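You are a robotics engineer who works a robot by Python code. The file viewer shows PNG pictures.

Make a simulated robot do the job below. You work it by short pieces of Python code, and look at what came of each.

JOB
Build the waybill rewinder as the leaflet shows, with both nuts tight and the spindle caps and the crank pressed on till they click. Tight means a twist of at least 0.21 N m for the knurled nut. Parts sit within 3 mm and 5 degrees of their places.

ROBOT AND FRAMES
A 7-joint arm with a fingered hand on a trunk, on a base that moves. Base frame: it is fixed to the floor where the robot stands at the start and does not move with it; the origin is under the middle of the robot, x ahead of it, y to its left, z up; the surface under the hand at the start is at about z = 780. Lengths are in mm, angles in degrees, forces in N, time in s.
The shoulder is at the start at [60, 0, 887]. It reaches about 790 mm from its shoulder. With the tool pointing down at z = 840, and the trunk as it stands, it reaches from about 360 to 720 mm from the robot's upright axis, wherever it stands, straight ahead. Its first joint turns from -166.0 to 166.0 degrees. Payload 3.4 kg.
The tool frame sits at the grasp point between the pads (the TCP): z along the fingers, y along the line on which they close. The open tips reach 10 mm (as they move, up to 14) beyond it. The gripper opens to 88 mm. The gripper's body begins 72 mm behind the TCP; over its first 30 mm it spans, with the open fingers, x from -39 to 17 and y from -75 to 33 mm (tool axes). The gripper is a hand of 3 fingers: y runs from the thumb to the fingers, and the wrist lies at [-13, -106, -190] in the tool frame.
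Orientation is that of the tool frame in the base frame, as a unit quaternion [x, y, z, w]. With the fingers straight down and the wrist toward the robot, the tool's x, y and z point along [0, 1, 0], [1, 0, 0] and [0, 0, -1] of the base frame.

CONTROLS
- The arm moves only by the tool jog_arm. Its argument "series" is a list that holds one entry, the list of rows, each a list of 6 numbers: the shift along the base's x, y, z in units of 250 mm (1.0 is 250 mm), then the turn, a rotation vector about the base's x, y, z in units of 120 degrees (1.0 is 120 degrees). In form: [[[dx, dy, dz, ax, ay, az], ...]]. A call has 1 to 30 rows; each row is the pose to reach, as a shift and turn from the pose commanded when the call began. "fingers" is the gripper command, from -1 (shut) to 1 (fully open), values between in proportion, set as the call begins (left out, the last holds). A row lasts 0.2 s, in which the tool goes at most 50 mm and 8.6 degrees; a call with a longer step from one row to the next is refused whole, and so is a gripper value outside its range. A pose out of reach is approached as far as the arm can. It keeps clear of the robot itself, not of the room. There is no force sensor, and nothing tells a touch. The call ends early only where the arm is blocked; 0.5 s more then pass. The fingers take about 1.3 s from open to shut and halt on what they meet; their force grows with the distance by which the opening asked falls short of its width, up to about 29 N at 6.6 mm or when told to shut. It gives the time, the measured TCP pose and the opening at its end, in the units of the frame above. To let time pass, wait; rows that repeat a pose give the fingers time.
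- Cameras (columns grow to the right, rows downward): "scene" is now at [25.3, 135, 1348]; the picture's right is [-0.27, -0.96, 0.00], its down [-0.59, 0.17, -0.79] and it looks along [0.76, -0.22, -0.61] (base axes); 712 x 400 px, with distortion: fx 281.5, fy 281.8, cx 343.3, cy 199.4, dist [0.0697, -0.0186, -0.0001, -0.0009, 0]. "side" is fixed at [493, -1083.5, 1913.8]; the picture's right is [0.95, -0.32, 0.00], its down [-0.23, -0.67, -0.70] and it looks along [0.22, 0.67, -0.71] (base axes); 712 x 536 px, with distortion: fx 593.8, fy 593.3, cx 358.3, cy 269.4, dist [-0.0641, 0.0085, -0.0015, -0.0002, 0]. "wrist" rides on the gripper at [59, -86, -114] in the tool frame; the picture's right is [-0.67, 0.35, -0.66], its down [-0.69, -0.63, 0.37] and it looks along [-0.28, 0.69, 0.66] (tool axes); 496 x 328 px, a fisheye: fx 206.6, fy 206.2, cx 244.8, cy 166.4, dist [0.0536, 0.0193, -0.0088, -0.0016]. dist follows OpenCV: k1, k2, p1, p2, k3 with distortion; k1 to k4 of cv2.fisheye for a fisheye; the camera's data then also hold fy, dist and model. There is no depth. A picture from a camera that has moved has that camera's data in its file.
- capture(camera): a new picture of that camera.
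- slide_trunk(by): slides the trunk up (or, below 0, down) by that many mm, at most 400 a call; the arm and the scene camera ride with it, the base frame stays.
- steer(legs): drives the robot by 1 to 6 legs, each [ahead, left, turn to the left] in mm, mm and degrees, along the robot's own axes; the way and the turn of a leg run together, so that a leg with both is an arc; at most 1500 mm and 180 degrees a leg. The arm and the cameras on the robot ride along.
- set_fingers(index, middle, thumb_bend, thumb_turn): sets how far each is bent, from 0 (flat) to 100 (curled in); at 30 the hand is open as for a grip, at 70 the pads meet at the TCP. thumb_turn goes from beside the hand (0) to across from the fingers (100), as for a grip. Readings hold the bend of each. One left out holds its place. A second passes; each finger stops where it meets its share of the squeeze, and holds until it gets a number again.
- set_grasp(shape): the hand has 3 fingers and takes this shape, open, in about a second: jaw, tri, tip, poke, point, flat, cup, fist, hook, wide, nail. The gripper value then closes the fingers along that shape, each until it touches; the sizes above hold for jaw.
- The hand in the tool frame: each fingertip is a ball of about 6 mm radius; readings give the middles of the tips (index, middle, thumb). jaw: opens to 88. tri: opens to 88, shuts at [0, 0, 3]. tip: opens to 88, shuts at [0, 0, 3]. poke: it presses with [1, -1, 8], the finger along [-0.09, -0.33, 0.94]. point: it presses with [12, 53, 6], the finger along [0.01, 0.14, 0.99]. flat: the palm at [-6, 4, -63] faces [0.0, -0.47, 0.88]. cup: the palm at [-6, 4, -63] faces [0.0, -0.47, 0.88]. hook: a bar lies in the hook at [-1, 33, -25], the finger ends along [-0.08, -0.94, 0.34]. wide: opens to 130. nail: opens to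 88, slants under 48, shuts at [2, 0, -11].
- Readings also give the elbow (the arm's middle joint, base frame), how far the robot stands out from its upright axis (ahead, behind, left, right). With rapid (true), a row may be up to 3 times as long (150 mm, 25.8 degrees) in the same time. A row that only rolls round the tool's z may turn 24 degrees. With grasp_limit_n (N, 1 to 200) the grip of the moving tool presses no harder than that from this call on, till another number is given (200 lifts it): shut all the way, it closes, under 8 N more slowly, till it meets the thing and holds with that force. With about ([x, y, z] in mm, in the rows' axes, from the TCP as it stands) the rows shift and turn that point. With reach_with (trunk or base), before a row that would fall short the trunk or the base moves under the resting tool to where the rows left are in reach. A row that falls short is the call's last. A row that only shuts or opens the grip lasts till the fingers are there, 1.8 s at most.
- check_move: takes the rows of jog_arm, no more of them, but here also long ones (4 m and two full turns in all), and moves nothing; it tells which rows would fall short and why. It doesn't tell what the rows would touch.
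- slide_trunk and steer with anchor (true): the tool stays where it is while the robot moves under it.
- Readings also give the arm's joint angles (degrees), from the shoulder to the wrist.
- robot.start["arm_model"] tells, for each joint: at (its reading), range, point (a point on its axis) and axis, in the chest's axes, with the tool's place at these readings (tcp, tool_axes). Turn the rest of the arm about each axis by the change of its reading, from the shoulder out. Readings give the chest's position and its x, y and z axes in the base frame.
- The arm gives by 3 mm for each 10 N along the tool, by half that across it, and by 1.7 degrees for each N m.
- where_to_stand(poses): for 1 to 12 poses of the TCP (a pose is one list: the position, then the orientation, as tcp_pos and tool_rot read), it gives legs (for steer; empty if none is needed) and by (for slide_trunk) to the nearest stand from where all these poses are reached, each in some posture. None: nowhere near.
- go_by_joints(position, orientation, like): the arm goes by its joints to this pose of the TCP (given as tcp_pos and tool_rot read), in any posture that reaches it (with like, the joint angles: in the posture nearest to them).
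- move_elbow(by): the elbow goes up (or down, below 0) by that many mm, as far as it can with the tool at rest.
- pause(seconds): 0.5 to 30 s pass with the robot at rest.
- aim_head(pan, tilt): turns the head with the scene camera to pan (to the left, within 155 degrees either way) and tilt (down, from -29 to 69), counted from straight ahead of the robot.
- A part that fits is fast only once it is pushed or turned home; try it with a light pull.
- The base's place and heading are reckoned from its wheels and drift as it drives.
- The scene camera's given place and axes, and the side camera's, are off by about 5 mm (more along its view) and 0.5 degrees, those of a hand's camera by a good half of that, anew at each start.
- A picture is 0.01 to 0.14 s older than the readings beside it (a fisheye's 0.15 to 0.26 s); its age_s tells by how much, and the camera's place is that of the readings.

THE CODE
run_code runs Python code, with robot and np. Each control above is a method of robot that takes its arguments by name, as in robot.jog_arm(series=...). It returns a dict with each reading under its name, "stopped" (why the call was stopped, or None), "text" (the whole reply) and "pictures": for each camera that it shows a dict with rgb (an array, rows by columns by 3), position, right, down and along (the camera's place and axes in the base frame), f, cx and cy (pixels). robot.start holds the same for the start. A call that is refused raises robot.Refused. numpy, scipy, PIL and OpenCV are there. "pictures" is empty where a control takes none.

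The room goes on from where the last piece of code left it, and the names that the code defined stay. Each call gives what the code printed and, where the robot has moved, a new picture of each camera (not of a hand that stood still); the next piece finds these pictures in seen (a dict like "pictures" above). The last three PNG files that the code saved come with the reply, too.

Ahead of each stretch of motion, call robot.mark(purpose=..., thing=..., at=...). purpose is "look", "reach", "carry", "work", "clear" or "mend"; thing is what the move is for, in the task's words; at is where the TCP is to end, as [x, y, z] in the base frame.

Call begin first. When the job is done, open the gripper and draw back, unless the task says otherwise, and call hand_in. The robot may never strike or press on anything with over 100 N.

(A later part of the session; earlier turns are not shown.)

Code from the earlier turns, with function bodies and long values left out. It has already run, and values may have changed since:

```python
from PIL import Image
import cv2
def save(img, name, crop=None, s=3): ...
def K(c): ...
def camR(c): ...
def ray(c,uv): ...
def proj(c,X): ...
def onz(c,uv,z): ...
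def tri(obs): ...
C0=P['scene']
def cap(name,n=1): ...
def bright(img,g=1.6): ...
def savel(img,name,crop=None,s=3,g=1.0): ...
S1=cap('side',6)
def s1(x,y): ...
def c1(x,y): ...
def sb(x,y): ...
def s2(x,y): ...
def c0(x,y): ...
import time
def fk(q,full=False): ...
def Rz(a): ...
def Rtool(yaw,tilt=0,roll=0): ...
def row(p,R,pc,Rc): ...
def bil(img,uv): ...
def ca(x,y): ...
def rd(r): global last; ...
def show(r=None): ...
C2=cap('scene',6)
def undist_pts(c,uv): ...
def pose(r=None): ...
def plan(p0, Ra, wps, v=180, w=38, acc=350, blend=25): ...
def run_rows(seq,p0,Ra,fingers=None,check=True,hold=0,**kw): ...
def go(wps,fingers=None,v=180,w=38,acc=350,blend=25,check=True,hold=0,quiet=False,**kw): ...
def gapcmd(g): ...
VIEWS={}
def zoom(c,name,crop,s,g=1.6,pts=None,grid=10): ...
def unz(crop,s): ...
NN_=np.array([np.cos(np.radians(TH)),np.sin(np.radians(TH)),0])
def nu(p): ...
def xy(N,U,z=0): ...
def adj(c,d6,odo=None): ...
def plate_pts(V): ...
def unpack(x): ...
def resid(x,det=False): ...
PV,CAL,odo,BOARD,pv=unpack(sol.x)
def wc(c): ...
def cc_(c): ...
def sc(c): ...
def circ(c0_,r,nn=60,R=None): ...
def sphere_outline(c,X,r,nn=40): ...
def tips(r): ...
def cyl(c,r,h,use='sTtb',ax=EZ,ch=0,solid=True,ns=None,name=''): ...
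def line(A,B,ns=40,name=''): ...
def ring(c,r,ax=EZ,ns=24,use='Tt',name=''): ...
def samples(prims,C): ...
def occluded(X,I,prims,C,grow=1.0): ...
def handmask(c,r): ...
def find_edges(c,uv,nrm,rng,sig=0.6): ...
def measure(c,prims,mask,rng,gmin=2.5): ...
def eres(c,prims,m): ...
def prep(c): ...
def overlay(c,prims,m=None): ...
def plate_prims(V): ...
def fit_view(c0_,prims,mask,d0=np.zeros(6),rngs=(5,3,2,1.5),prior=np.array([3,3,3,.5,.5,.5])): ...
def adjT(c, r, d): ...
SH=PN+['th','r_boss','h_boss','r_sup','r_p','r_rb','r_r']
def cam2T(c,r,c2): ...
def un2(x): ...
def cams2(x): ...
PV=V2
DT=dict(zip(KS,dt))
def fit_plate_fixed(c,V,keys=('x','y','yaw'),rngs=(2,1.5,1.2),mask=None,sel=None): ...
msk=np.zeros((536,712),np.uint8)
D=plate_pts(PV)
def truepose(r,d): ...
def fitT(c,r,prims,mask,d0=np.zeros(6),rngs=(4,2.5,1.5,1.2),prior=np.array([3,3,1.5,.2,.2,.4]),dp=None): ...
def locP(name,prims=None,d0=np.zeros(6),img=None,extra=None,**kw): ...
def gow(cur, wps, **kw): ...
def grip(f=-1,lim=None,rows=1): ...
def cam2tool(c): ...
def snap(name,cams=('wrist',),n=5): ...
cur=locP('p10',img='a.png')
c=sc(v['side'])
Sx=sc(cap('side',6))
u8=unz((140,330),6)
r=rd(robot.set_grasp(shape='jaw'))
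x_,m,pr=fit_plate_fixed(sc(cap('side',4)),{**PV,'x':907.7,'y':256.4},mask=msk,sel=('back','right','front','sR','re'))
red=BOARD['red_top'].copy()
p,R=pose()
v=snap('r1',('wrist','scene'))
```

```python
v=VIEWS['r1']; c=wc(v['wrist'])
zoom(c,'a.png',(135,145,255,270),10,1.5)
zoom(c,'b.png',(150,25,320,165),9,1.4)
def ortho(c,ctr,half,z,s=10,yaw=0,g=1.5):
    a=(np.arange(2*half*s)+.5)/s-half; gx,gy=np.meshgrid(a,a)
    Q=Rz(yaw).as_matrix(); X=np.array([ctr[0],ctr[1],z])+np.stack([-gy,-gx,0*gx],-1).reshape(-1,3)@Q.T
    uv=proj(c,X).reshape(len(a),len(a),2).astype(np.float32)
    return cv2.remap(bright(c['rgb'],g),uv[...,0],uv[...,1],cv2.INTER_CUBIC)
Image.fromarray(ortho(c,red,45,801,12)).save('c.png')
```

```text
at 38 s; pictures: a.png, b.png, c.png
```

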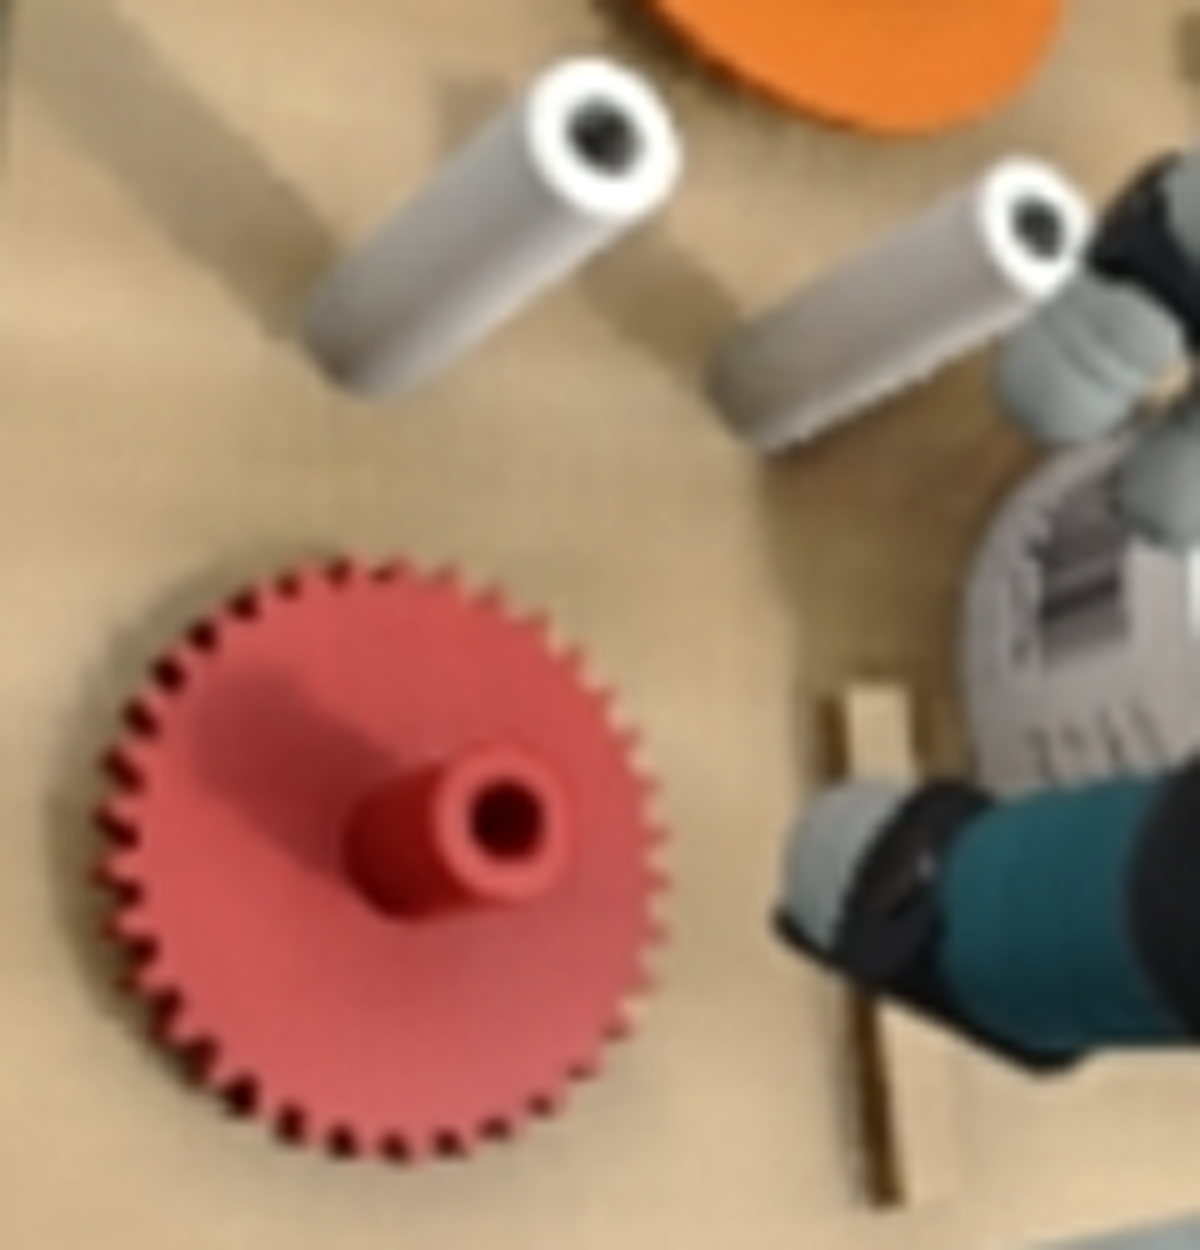

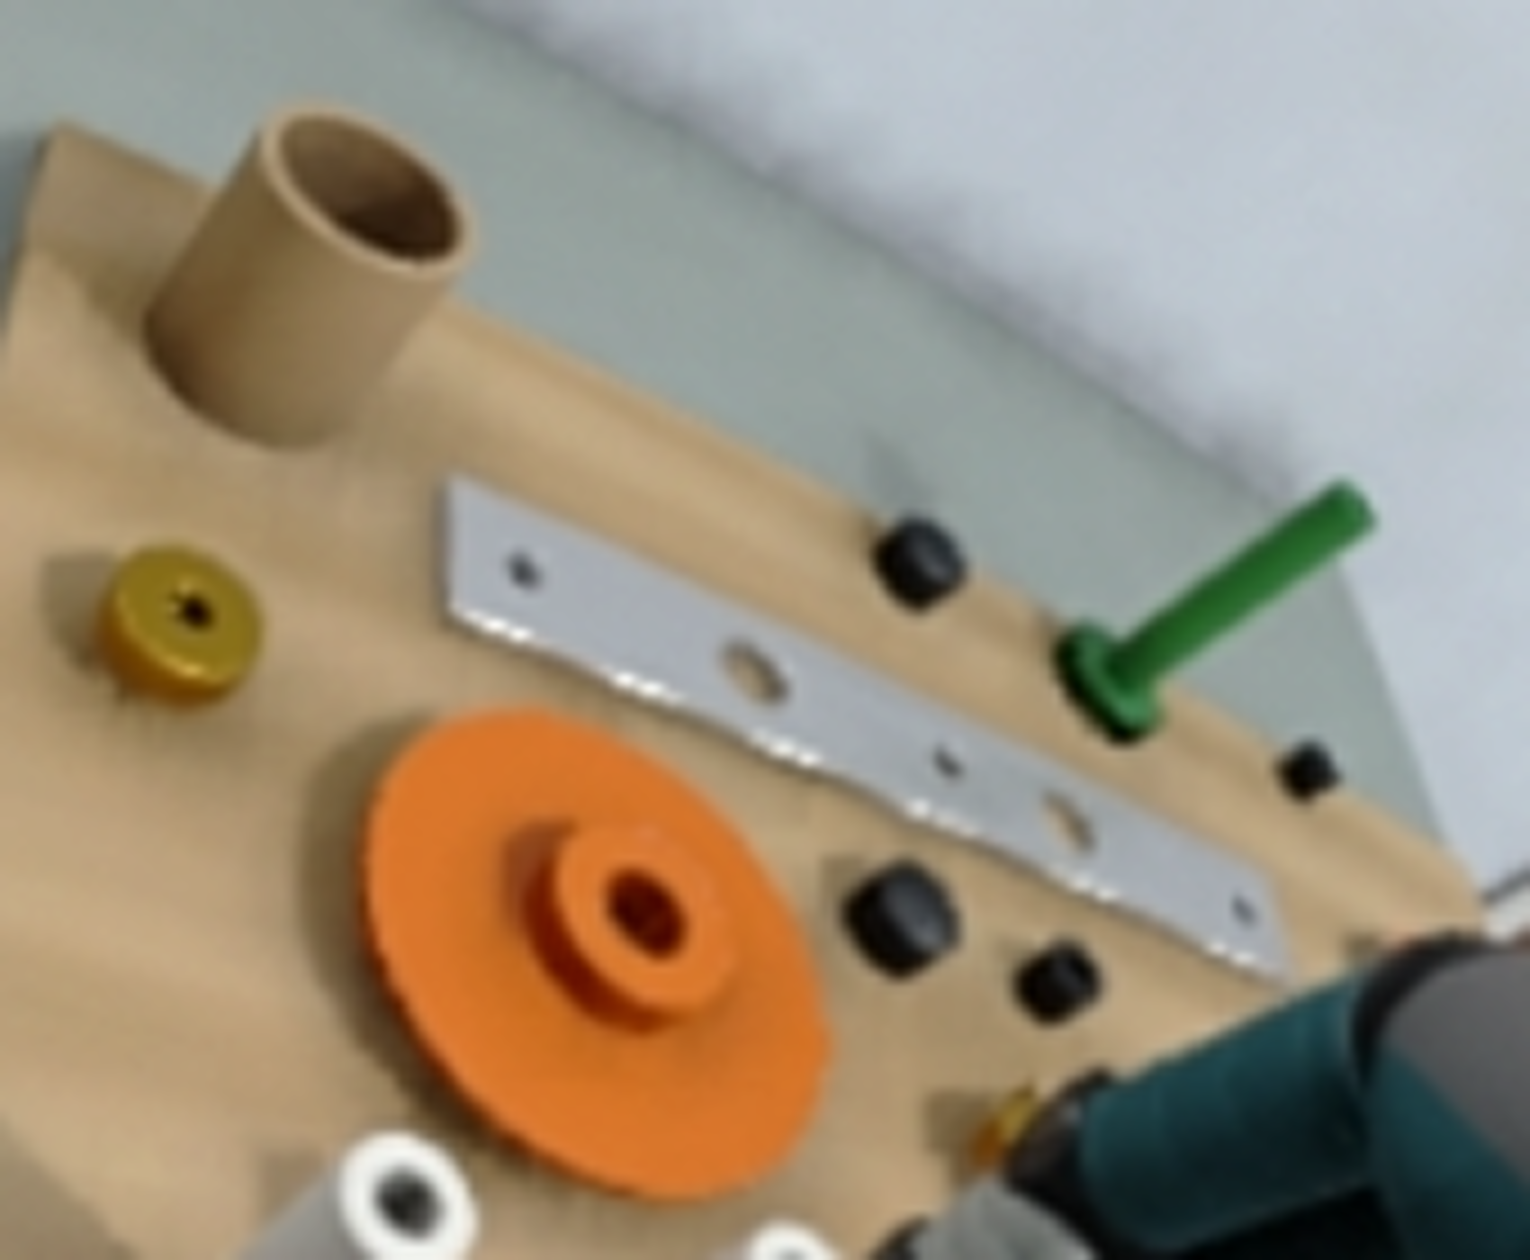

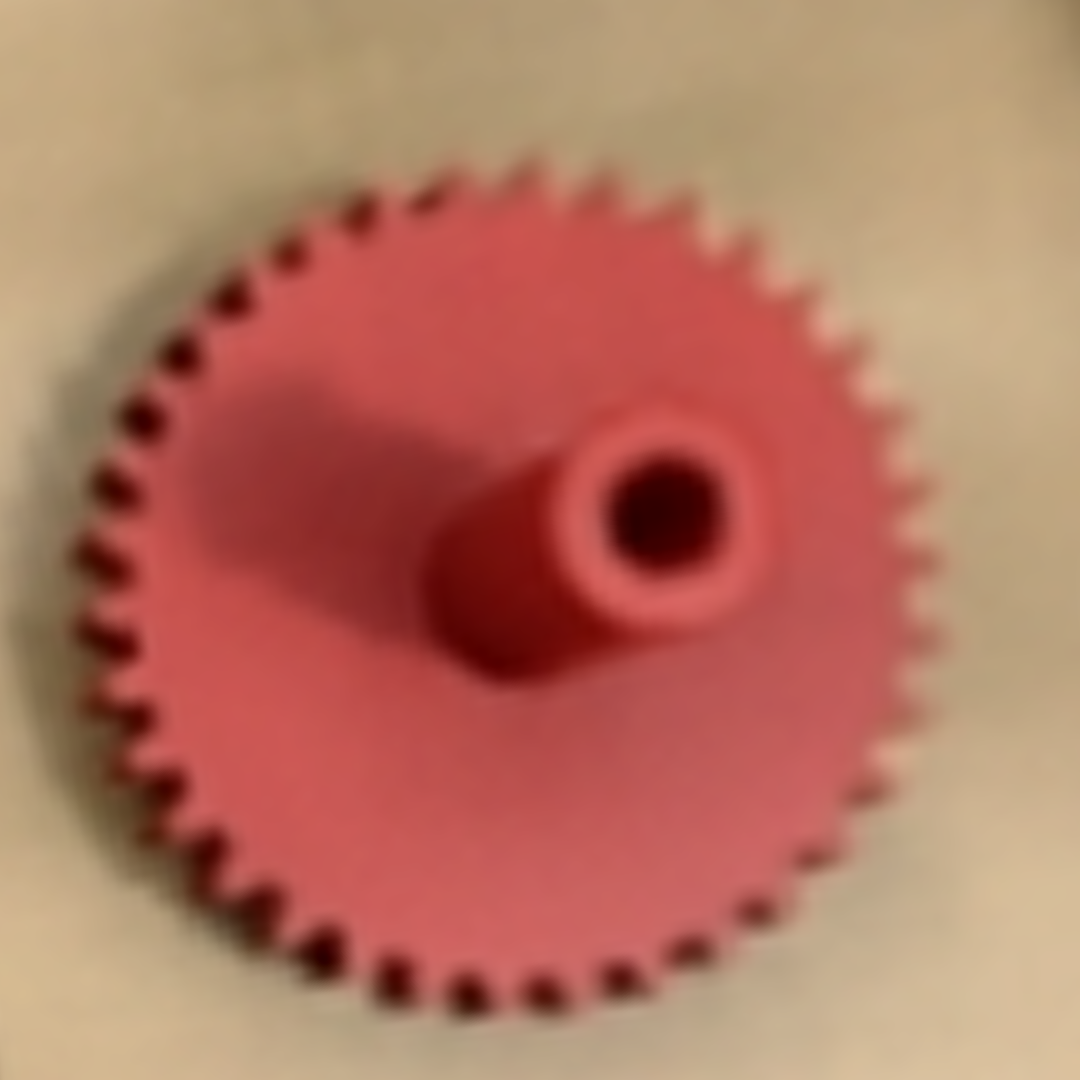

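```python
_samples0=samples
def poly(X,T,name=''): return dict(k='poly',X=X,T=T,name=name)
def samples(prims,C):
    X=[];T=[];I=[]
    for i,p in enumerate(prims):
        if p['k']=='poly': x_,t_=p['X'],p['T']
        elif p['k']=='cyl' and not p['use']: continue
        else: x_,t_,_=_samples0([p],C)
        X.append(x_);T.append(t_);I.append(np.full(len(x_),i))
    return np.vstack(X),np.vstack(T),np.concatenate(I)
def teeth(c,M,N,z,ph,G):
    Rp=N*1.0; a=np.radians(ph)+2*np.pi*np.arange(N)/N; er=np.c_[np.cos(a),np.sin(a),0*a]; et=np.c_[-np.sin(a),np.cos(a),0*a]
    a2=a+np.pi/N; er2=np.c_[np.cos(a2),np.sin(a2),0*a]; et2=np.c_[-np.sin(a2),np.cos(a2),0*a]; s,k=np.sin(.35),np.cos(.35)
    X=np.vstack([Rp*er+G['tw']*et,Rp*er-G['tw']*et,(Rp-G['ded'])*er2]); T=np.vstack([k*er-s*et,k*er+s*et,et2])
    return poly(c+(X+[0,0,z])@M.T,T@M.T,'teeth')
G=dict(tw=1.4,ded=2.2,g_h=8,red_r=8,red_h=36,bore=4.4,gr_r=8,gr_h=96,sp_r=8,sp_h=12,cap_r=10.5,cap_h=12,nut_r=13,nut_h=14,nut_h0=4,rol_r=8,rol_h=63,
 fl_R=45,fl_r=17,fl_h0=9,fl_h1=12,fl_h=21,fl_b=8.3,roll_R=40,roll_r=17.5,roll_h=49,core_R=20.5,core_r=17.5,core_h=49,cr_R=25,cr_h=12,kn_r=5.5,kn_h=41,kn_o=17,
 br_w=18,br_L=92,br_R=182,br_h=5,br_B=9,br_s=4.5,wh_h=8)
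def part(kind,c,R=None,ph=0,G_=None,fine=True):
    g=G_ or G; c=np.array(c,float); M=np.eye(3) if R is None else R.as_matrix(); ax=M[:,2]; Z=lambda h:c+h*ax
    C=lambda z0,z1,r,use,**k:cyl(Z(z0),r,z1-z0,use,ax,name=kind,**k); O=lambda z,r,ns=8,use='Tt':ring(Z(z),r,ax,ns,use,kind)
    if kind=='red': return ([teeth(c,M,34,g['g_h'],ph,g)] if fine else [])+[C(0,g['g_h']-.5,30,''),C(g['g_h'],g['red_h'],g['red_r'],'stb',ns=8),O(g['red_h'],g['bore'])]
    if kind=='white': return ([teeth(c,M,26,g['wh_h'],ph,g)] if fine else [])+[C(0,g['wh_h']-.5,22,''),O(g['wh_h'],g['bore'])]
    if kind=='green': return ([teeth(c,M,18,g['g_h'],ph,g)] if fine else [])+[C(0,g['g_h']-.5,14,''),C(g['g_h'],g['gr_h'],g['gr_r'],'sT',ns=16),O(g['gr_h'],g['bore'],6)]
    if kind=='sp': return [C(0,g['sp_h'],g['sp_r'],'sTb',ch=.5,ns=8)]
    if kind=='cap': return [C(0,g['cap_h'],g['cap_r'],'sTb',ch=1.5,ns=8)]
    if kind=='nut': return [C(g['nut_h0'],g['nut_h'],g['nut_r'],'sTb',ch=1,ns=10)]
    if kind=='rol': return [C(0,g['rol_h'],g['rol_r'],'sTtb',ch=.3,ns=10),O(g['rol_h'],g['bore'],6)]
    if kind=='fl': return [C(g['fl_h0'],g['fl_h1'],g['fl_R'],'Tb',ns=36),C(g['fl_h1'],g['fl_h'],g['fl_r'],'tb',ns=12),O(g['fl_h'],g['fl_b'],10)]
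    if kind=='roll': return [C(0,g['roll_h'],g['roll_R'],'sTtb',ns=24),O(g['roll_h'],g['roll_r'],14)]
    if kind=='core': return [C(0,g['core_h'],g['core_R'],'sTtb',ns=14),O(g['core_h'],g['core_r'],14)]
    if kind=='crank':
        o=M@np.array([np.cos(np.radians(ph)),np.sin(np.radians(ph)),0])*g['kn_o']
        return [C(0,g['cr_h'],g['cr_R'],'Tb',ch=1,ns=24),cyl(Z(g['cr_h'])+o,g['kn_r'],g['kn_h']-g['cr_h'],'sT',ax,ch=1,ns=8,name=kind)]
    if kind=='bridge':  # origin: the big hole for the green tube; a-axis as on the plate; ph = plate-like yaw
        Q=M@Rz(ph).as_matrix(); f=lambda a,b,h:c+Q@np.array([b,a,h]); w,h=g['br_w'],g['br_h']
        L=[line(f(g['br_L'],w,h),f(-g['br_R'],w,h),60,kind),line(f(g['br_L'],-w,h),f(-g['br_R'],-w,h),60,kind),line(f(g['br_L'],-w,h),f(g['br_L'],w,h),12,kind),line(f(-g['br_R'],-w,h),f(-g['br_R'],w,h),12,kind)]
        return L+[ring(f(a,0,h),g[r],ax,8,'Tt',kind) for a,r in((75,'br_s'),(0,'br_B'),(-44,'br_s'),(-104,'br_B'),(-165,'br_s'))]
KIND=dict(red='red',white='white',green='green',sp1='sp',sp2='sp',cap1='cap',cap2='cap',nut1='nut',nut2='nut',rol1='rol',rol2='rol',fl1='fl',fl2='fl',fl3='fl',fl4='fl',roll='roll',core='core',crank='crank',bridge='bridge')
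src_={'red':'red_top','bridge':'b4','crank':'knob'}
BP={k:np.r_[BOARD[src_.get(k,k)][:2],0.] for k in KIND}; ZB=793.5
BP['bridge'][2]=189.7
cc0=onz(sc(S1),s2(837,757),805.5); kn=BOARD['knob']; BP['crank']=np.r_[cc0[:2],np.degrees(np.arctan2(kn[1]-cc0[1],kn[0]-cc0[0]))]; print(BP['crank'],np.linalg.norm((kn-cc0)[:2]))
bc=onz(sc(S1),np.array([(260,324),(370,513),(530,424),(399,268)]),ZB); print(bc)
BD=dict(x=bc.mean(0)[0],y=bc.mean(0)[1],yaw=10.7,L=268,W=198)
def board_prims(BP_,zb,names=None,G_=None,BD_=None,fine=()):
    L=[]
    for k in (names if names is not None else BP_): L+=part(KIND[k],np.r_[BP_[k][:2],zb],None,BP_[k][2],G_,fine=k in fine)
    if BD_:
        Q=Rz(BD_['yaw']).as_matrix(); f=lambda a,b:np.array([BD_['x'],BD_['y'],zb])+Q@np.array([b*BD_['W'],a*BD_['L'],0])
        L+=[line(f(1,1),f(-1,1),60,'bd'),line(f(1,-1),f(-1,-1),60,'bd'),line(f(1,1),f(1,-1),50,'bd'),line(f(-1,1),f(-1,-1),50,'bd')]
    return L
pr=board_prims(BP,ZB,BD_=BD)
zoom(sc(S1),'a.png',(255,260,535,520),5,1.5,overlay(sc(S1),pr))
zoom(wc(v['wrist']),'b.png',(120,25,320,295),5,1.4,overlay(wc(v['wrist']),pr))
zoom(cc_(C2),'c.png',(510,175,712,345),7,1.5,overlay(cc_(C2),pr))
```

```text
[ 828.2 -425.5  105.3] 19.792426968733917
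[[ 564.5 -140.5  793.5]
 [ 663.6 -665.9  793.5]
 [1050.3 -596.   793.5]
 [ 956.5  -69.2  793.5]]
at 38 s; pictures: a.png, b.png, c.png
```

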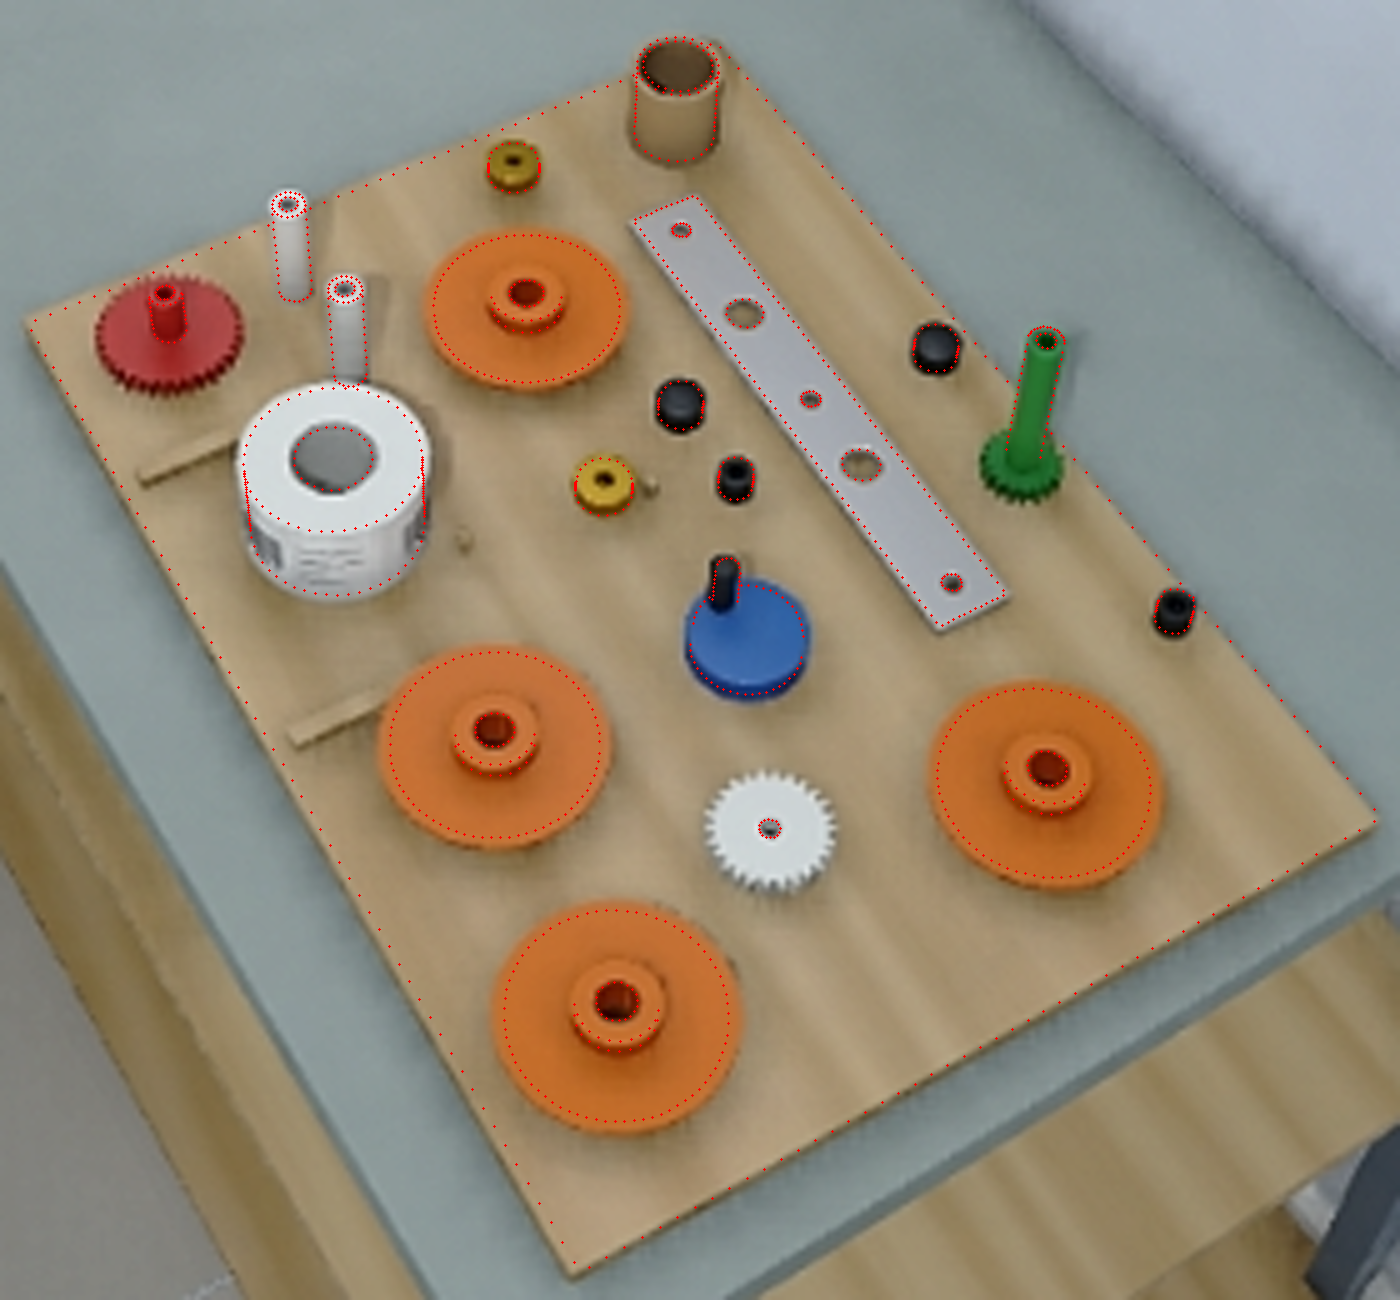

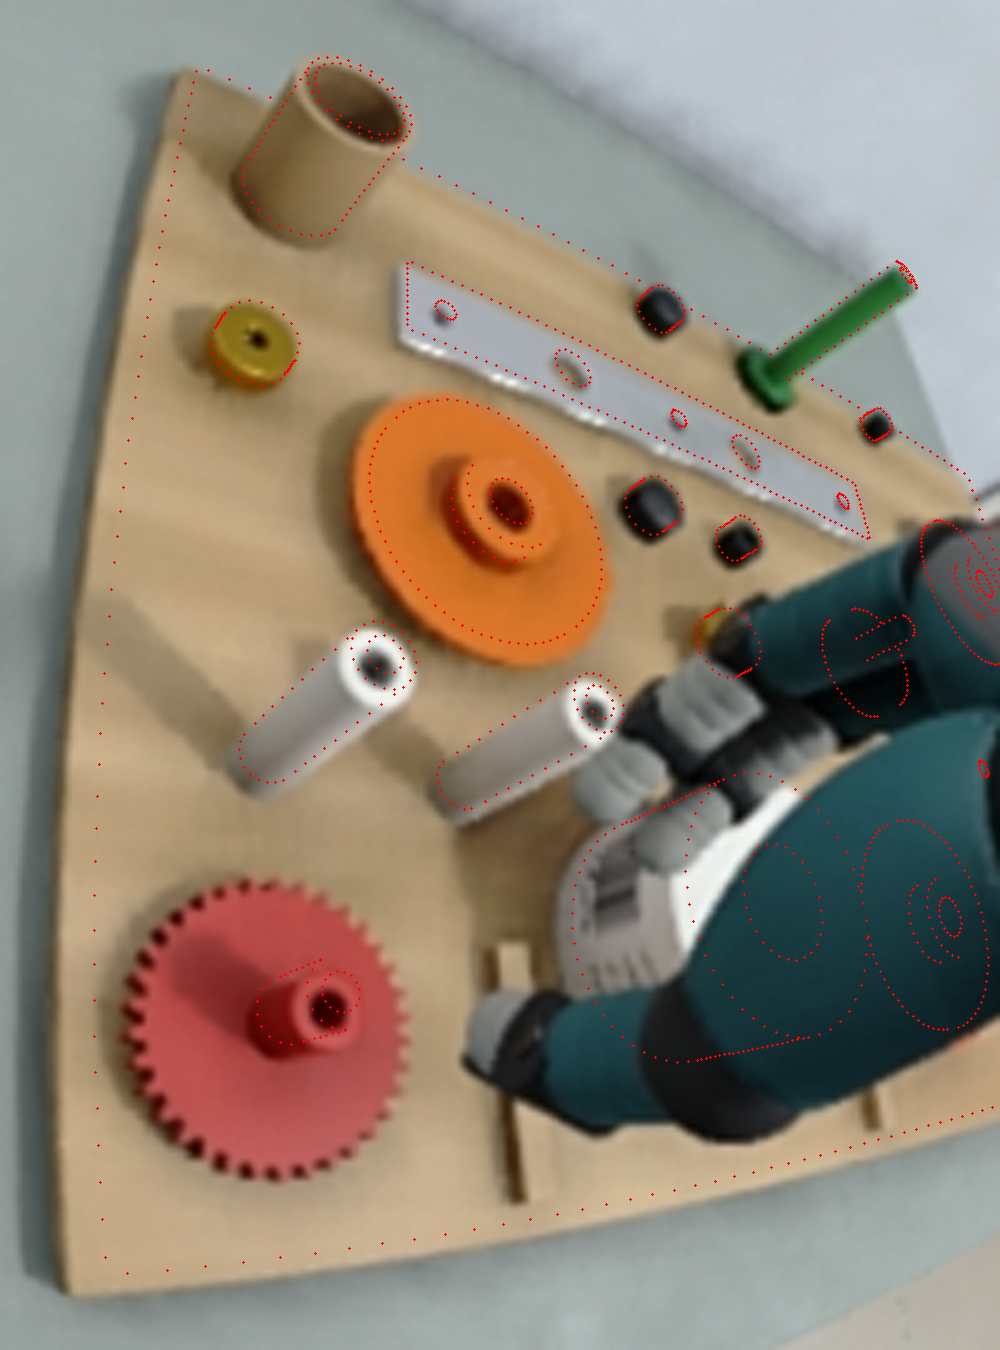

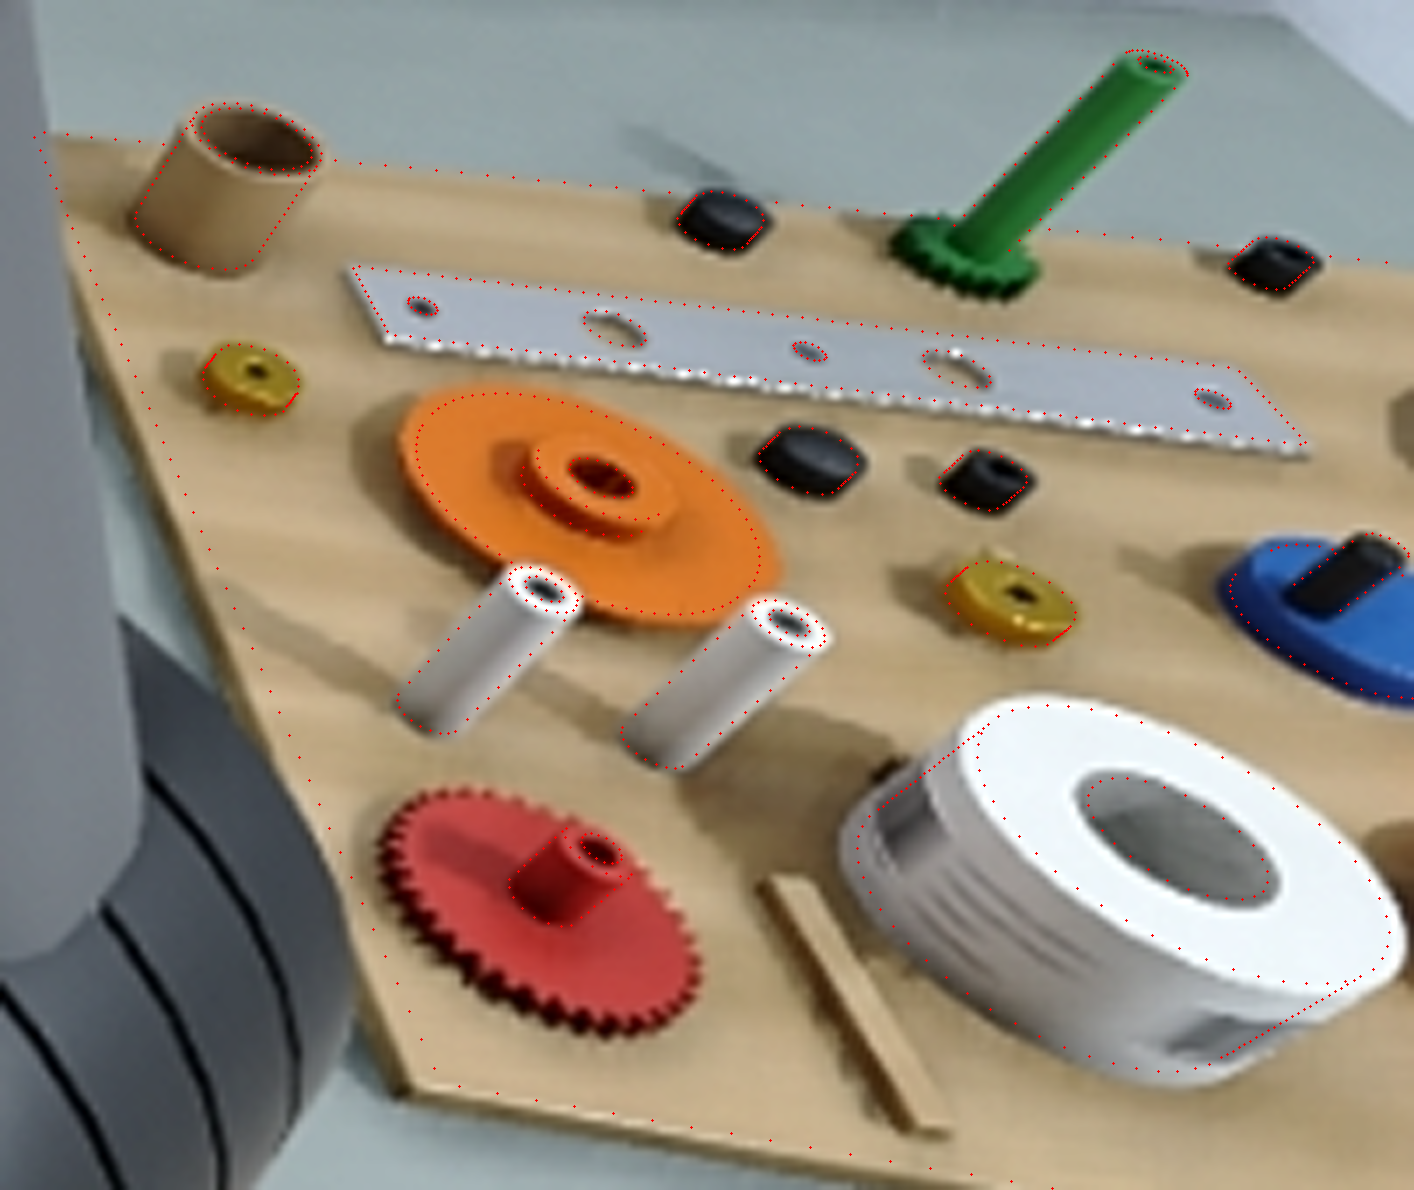

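```python
def solve(Pm,free,groups,views,rngs=(2,1.5,1.2),its=2,sig=.3,verbose=True,wscale=.5):
    # Pm dict of params; free: key->(mean,sd); groups: name->(fn(Pm),keys); views: list of dict(cam=fn(Pm),keys,mask,groups)
    Pm=dict(Pm); keys=list(free); ix={k:i for i,k in enumerate(keys)}; mu=np.array([free[k][0] for k in keys],float); sdp=np.array([free[k][1] for k in keys],float)
    for rng in rngs:
        GP={g:groups[g][0](Pm) for g in groups}
        for V in views:
            c=V['cam'](Pm); allp=[];gid=[]
            for g in V['groups']: allp+=GP[g]; gid+=[g]*len(GP[g])
            m=measure(c,allp,V.get('mask'),rng); m['g']=np.array(gid)[m['I']]; V['m']=m
        for it in range(its):
            Hm=np.diag(1/sdp**2); b=(np.array([Pm[k] for k in keys])-mu)/sdp**2
            GP={g:groups[g][0](Pm) for g in groups}
            GD={g:{k:groups[g][0]({**Pm,k:Pm[k]+.02}) for k in groups[g][1] if k in ix} for g in groups}
            for V in views:
                c=V['cam'](Pm); m=V['m']; vk=[k for k in V['keys'] if k in ix]; cd=[V['cam']({**Pm,k:Pm[k]+.02}) for k in vk]; es=[]
                for g in V['groups']:
                    s=m['g']==g; ok=m['ok'][s]
                    if ok.sum()<2: continue
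                    pt,nr,w=m['pt'][s][ok],m['nrm'][s][ok],m['w'][s][ok]
                    X=samples(GP[g],c['position'])[0][ok]; uv=proj(c,X); e=((uv-pt)*nr).sum(1); es.append(e)
                    J=[((proj(c2,X)-uv)*nr).sum(1)/.02 for c2 in cd]+[((proj(c,samples(pr_,c['position'])[0][ok])-uv)*nr).sum(1)/.02 for pr_ in GD[g].values()]
                    if not J: continue
                    J=np.array(J).T; ii=[ix[k] for k in vk+list(GD[g])]
                    W=(w*wscale*V.get('w',1)/sig)**2/(1+(e/max(.4,rng*.3))**2)
                    np.add.at(Hm,np.ix_(ii,ii),J.T@(J*W[:,None])); np.add.at(b,ii,J.T@(W*e))
                V['rms']=1.48*np.median(np.abs(np.concatenate(es))) if es else -1; V['n']=sum(map(len,es))
            dx=-np.linalg.solve(Hm,b)
            for k,dd in zip(keys,dx): Pm[k]+=dd
    sd=dict(zip(keys,np.sqrt(np.diag(np.linalg.inv(Hm)))))
    if verbose: print('views',[(V.get('name',''),V['n'],round(float(V['rms']),2)) for V in views])
    return Pm,sd
def vec(Pm,nm,n_=6): return np.array([Pm[f'{nm}{i}'] for i in range(n_)])
def kk(nm,n_=6): return [f'{nm}{i}' for i in range(n_)]
G.update(fl_R=49.5,fl_r=18.5,roll_R=43,roll_r=18.8,core_R=22,core_r=18.8,cr_R=27,kn_o=19,rol_r=8.7,cap_r=11.3,nut_r=14,br_w=19,br_L=94,br_R=184,sp_r=8.3,kn_r=6,fl_b=8.6,br_B=9.3,bore=4.3)
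BP['crank'][:2]+=[-1.5,-.5]; BD.update(L=271,W=200,y=BD['y']+1,x=BD['x']-1)
GK={'red':['g_h','red_r','red_h','bore','tw','ded'],'white':['wh_h','bore','tw','ded'],'green':['g_h','gr_r','gr_h','bore','tw','ded'],'sp':['sp_r','sp_h'],'cap':['cap_r','cap_h'],'nut':['nut_r','nut_h','nut_h0'],'rol':['rol_r','rol_h','bore'],
'fl':['fl_R','fl_r','fl_h0','fl_h1','fl_h','fl_b'],'roll':['roll_R','roll_r','roll_h'],'core':['core_R','core_r','core_h'],'crank':['cr_R','cr_h','kn_r','kn_h','kn_o'],'bridge':['br_w','br_L','br_R','br_h','br_B','br_s']}
PM=dict(G); PM['zb']=ZB; FREE={k:(G[k],1.5) for k in G}; FREE['zb']=(ZB,5); GR={}
for k in BP:
    for i in range(3): PM[f'{k}_{i}']=BP[k][i]; FREE[f'{k}_{i}']=(BP[k][i],5)
    GR[k]=((lambda Pm,k=k:part(KIND[k],[Pm[k+'_0'],Pm[k+'_1'],Pm['zb']],None,Pm[k+'_2'],Pm,fine=False)),kk(k+'_',3 if k in('crank','bridge') else 2)+['zb']+GK[KIND[k]])
for k in BD: PM['bd_'+k]=BD[k]; FREE['bd_'+k]=(BD[k],5)
GR['bd']=(lambda Pm:board_prims({},Pm['zb'],[],None,{k:Pm['bd_'+k] for k in BD}),['bd_'+k for k in BD]+['zb'])
PV['h_sup']=104.5
for k in PV: PM['pl_'+k]=PV[k]
for k in SH: FREE['pl_'+k]=(PV[k],3 if k in('x','y','z','yaw') else 1.)
GR['plate']=(lambda Pm:plate_prims({k:Pm['pl_'+k] for k in PV}),['pl_'+k for k in SH])
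for t_,s_ in(('w',[2,2,2,.25,.25,.25]),('c',[4,4,7,.4,.4,.4]),('s',[5,5,8,.5,.5,.5])):
    for i in range(6): PM[f'cal{t_}{i}']=CAL[t_][i]; FREE[f'cal{t_}{i}']=(0,s_[i])
def wview(name,groups,d0=np.zeros(6),sd=(.8,.8,.8,.15,.15,.15),mean=np.zeros(6),Pm=None,free=None,mask=None):
    Pm=PM if Pm is None else Pm; free=FREE if free is None else free
    v=VIEWS[name]; prep(v['wrist'])
    for i in range(6): Pm[f'{name}_d{i}']=d0[i]; free[f'{name}_d{i}']=(mean[i],sd[i])
    mk=handmask(wc(v['wrist']),v['r'])
    return dict(name=name,cam=lambda Pm:adjT(adj(v['wrist'],vec(Pm,'calw')),v['r'],vec(Pm,name+'_d')),keys=kk('calw')+kk(name+'_d'),mask=mk if mask is None else mk|mask,groups=groups)
def cview(name,c,groups,mask=None,sd=(.8,.8,.8,.1,.1,.1),odo_=None):
    prep(c)
    for i in range(6): PM[f'{name}_e{i}']=0.; FREE[f'{name}_e{i}']=(0,sd[i])
    return dict(name=name,cam=lambda Pm:adj(c,vec(Pm,'calc')+vec(Pm,name+'_e'),odo_),keys=kk('calc')+kk(name+'_e'),mask=mask,groups=groups)
def pmask(shape,polys):
    m=np.zeros(shape[:2],np.uint8)
    for p_ in polys: cv2.fillPoly(m,[np.int32(p_)],1)
    return m
BG=list(BP)+['bd']; prep(S1)
VW=[dict(name='side',cam=lambda Pm:adj(S1,vec(Pm,'cals')),keys=kk('cals'),groups=BG+['plate'])]
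VW+=[cview('C2',C2,BG,pmask((400,712),[[(380,0),(450,100),(520,170),(530,260),(563,300),(560,400),(380,400)]])),
     cview('C0',C0,BG,pmask((400,712),[[(250,70),(325,155),(362,195),(400,250),(300,300),(200,150)]]),sd=(3,3,3,.3,.3,.3),odo_=odo),
     cview('Cp3',VIEWS['p3']['scene'],BG+['plate'],pmask((400,712),[[(376,150),(435,150),(470,230),(500,240),(500,290),(525,400),(420,400),(420,228),(396,196),(376,192)],[(150,205),(333,218),(337,345),(150,345)]]))]
VW+=[wview(k,['plate'],DT[k]) for k in('p1','p2','p3','p4')]
VW+=[wview('r1',BG,np.array([2.,1,0,0,0,0]))]
t0=time.time(); PM,SD=solve(PM,FREE,GR,VW,rngs=(3.5,2.5,2,1.5,1.2)); print(time.time()-t0)
print({k:(round(float(PM[k]),1),round(float(SD[k]),1)) for k in list(G)+['zb']+['bd_'+k for k in BD]+['pl_'+k for k in SH]})
for nm in('calw','calc','cals','r1_d','p1_d','p2_d','p3_d','p4_d','C2_e','Cp3_e'): print(nm,np.round(vec(PM,nm),2).tolist(),np.round(vec(SD,nm),2).tolist())
def showV(V,Pm,groups,name,crop,s,g=1.5):
    c=V['cam'](Pm); pr=sum([groups[g_][0](Pm) for g_ in V['groups']],[]); return zoom(c,name,crop,s,g,overlay(c,pr,V['m']))
showV(VW[0],PM,GR,'a.png',(255,260,535,520),5); showV(VW[-1],PM,GR,'b.png',(120,25,320,295),5,1.4); showV(VW[1],PM,GR,'c.png',(510,175,712,345),7)
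```

```text
views [('side', 2120, 0.19), ('C2', 1098, 0.2), ('C0', 1548, 0.25), ('Cp3', 1727, 0.21), ('p1', 431, 0.15), ('p2', 442, 0.11), ('p3', 371, 0.2), ('p4', 337, 0.19), ('r1', 935, 0.23)]
26.473424911499023
{'tw': (1.4, 1.5), 'ded': (2.2, 1.5), 'g_h': (9.7, 0.5), 'red_r': (8.0, 0.1), 'red_h': (36.5, 0.4), 'bore': (4.0, 0.1), 'gr_r': (7.8, 0.1), 'gr_h': (95.4, 0.3), 'sp_r': (8.5, 0.1), 'sp_h': (12.7, 0.3), 'cap_r': (11.7, 0.1), 'cap_h': (13.4, 0.3), 'nut_r': (14.2, 0.1), 'nut_h': (15.7, 0.3), 'nut_h0': (4.5, 0.4), 'rol_r': (9.1, 0.1), 'rol_h': (63.9, 0.2), 'fl_R': (49.8, 0.1), 'fl_r': (19.0, 0.1), 'fl_h0': (12.2, 0.2), 'fl_h1': (12.4, 0.2), 'fl_h': (22.6, 0.2), 'fl_b': (8.5, 0.1), 'roll_R': (43.0, 0.1), 'roll_r': (19.6, 0.1), 'roll_h': (49.7, 0.2), 'core_R': (21.7, 0.2), 'core_r': (18.8, 0.2), 'core_h': (50.9, 0.3), 'cr_R': (28.0, 0.2), 'cr_h': (13.0, 0.5), 'kn_r': (6.1, 0.2), 'kn_h': (41.5, 0.5), 'kn_o': (19.2, 0.4), 'br_w': (20.1, 0.1), 'br_L': (93.1, 0.4), 'br_R': (182.9, 0.3), 'br_h': (5.2, 0.2), 'br_B': (9.1, 0.2), 'br_s': (4.3, 0.1), 'wh_h': (9.3, 0.5), 'zb': (793.1, 1.5), 'bd_x': (805.5, 0.9), 'bd_y': (-364.1, 0.9), 'bd_yaw': (10.3, 0.1), 'bd_L': (270.7, 0.3), 'bd_W': (199.3, 0.3), 'pl_x': (906.1, 0.9), 'pl_y': (259.1, 0.9), 'pl_yaw': (17.0, 0.1), 'pl_z': (794.1, 1.5), 'pl_a_sup': (160.1, 0.3), 'pl_a_sL': (75.1, 0.2), 'pl_a_id': (-44.1, 0.2), 'pl_a_re': (-104.3, 0.3), 'pl_a_sR': (-165.6, 0.4), 'pl_a_rA': (109.8, 0.2), 'pl_b_rA': (-62.3, 0.2), 'pl_a_rB': (39.8, 0.1), 'pl_b_rB': (-68.2, 0.2), 'pl_h_sup': (103.5, 0.5), 'pl_h_s': (37.5, 0.3), 'pl_h_lo': (102.9, 0.4), 'pl_h_id': (26.8, 0.5), 'pl_h_re': (32.6, 0.4), 'pl_h_r': (86.4, 0.3), 'pl_aL': (219.4, 0.4), 'pl_aR': (-189.3, 0.3), 'pl_bF': (-85.2, 0.2), 'pl_bB': (59.1, 0.2), 'pl_th': (11.1, 0.4), 'pl_r_boss':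 (19.8, 0.2), 'pl_h_boss': (19.6, 0.5), 'pl_r_sup': (8.3, 0.1), 'pl_r_p': (3.7, 0.1), 'pl_r_rb': (7.9, 0.2), 'pl_r_r': (4.1, 0.0)}
calw [-0.15, -0.63, -0.3, 0.16, 0.28, 0.03] [1.21, 0.94, 1.11, 0.1, 0.09, 0.09]
calc [0.24, 3.06, -7.6, 0.01, -0.67, -0.13] [1.19, 1.49, 1.51, 0.08, 0.1, 0.09]
cals [0.38, -4.46, -6.21, -0.18, 0.26, 0.19] [2.15, 1.93, 1.99, 0.06, 0.08, 0.07]
r1_d [1.47, 0.18, 0.61, 0.04, 0.0, -0.08] [0.64, 0.67, 0.57, 0.09, 0.09, 0.08]
p1_d [-0.83, -0.12, 1.06, -0.08, -0.12, 0.12] [0.51, 0.51, 0.54, 0.09, 0.1, 0.08]
p2_d [-1.23, -1.0, 0.55, -0.03, 0.05, -0.02] [0.42, 0.4, 0.41, 0.08, 0.09, 0.07]
p3_d [0.6, 0.31, -2.25, 0.03, -0.05, -0.04] [0.43, 0.42, 0.41, 0.08, 0.09, 0.07]
p4_d [0.74, -0.14, -0.03, 0.05, -0.02, 0.01] [0.42, 0.42, 0.4, 0.07, 0.08, 0.07]
C2_e [0.57, -0.05, -0.02, 0.01, -0.04, -0.0] [0.62, 0.66, 0.65, 0.07, 0.07, 0.07]
Cp3_e [-0.24, 0.21, 0.05, -0.0, -0.02, -0.02] [0.62, 0.67, 0.64, 0.07, 0.07, 0.07]
at 38 s; pictures: a.png, b.png, c.png
```

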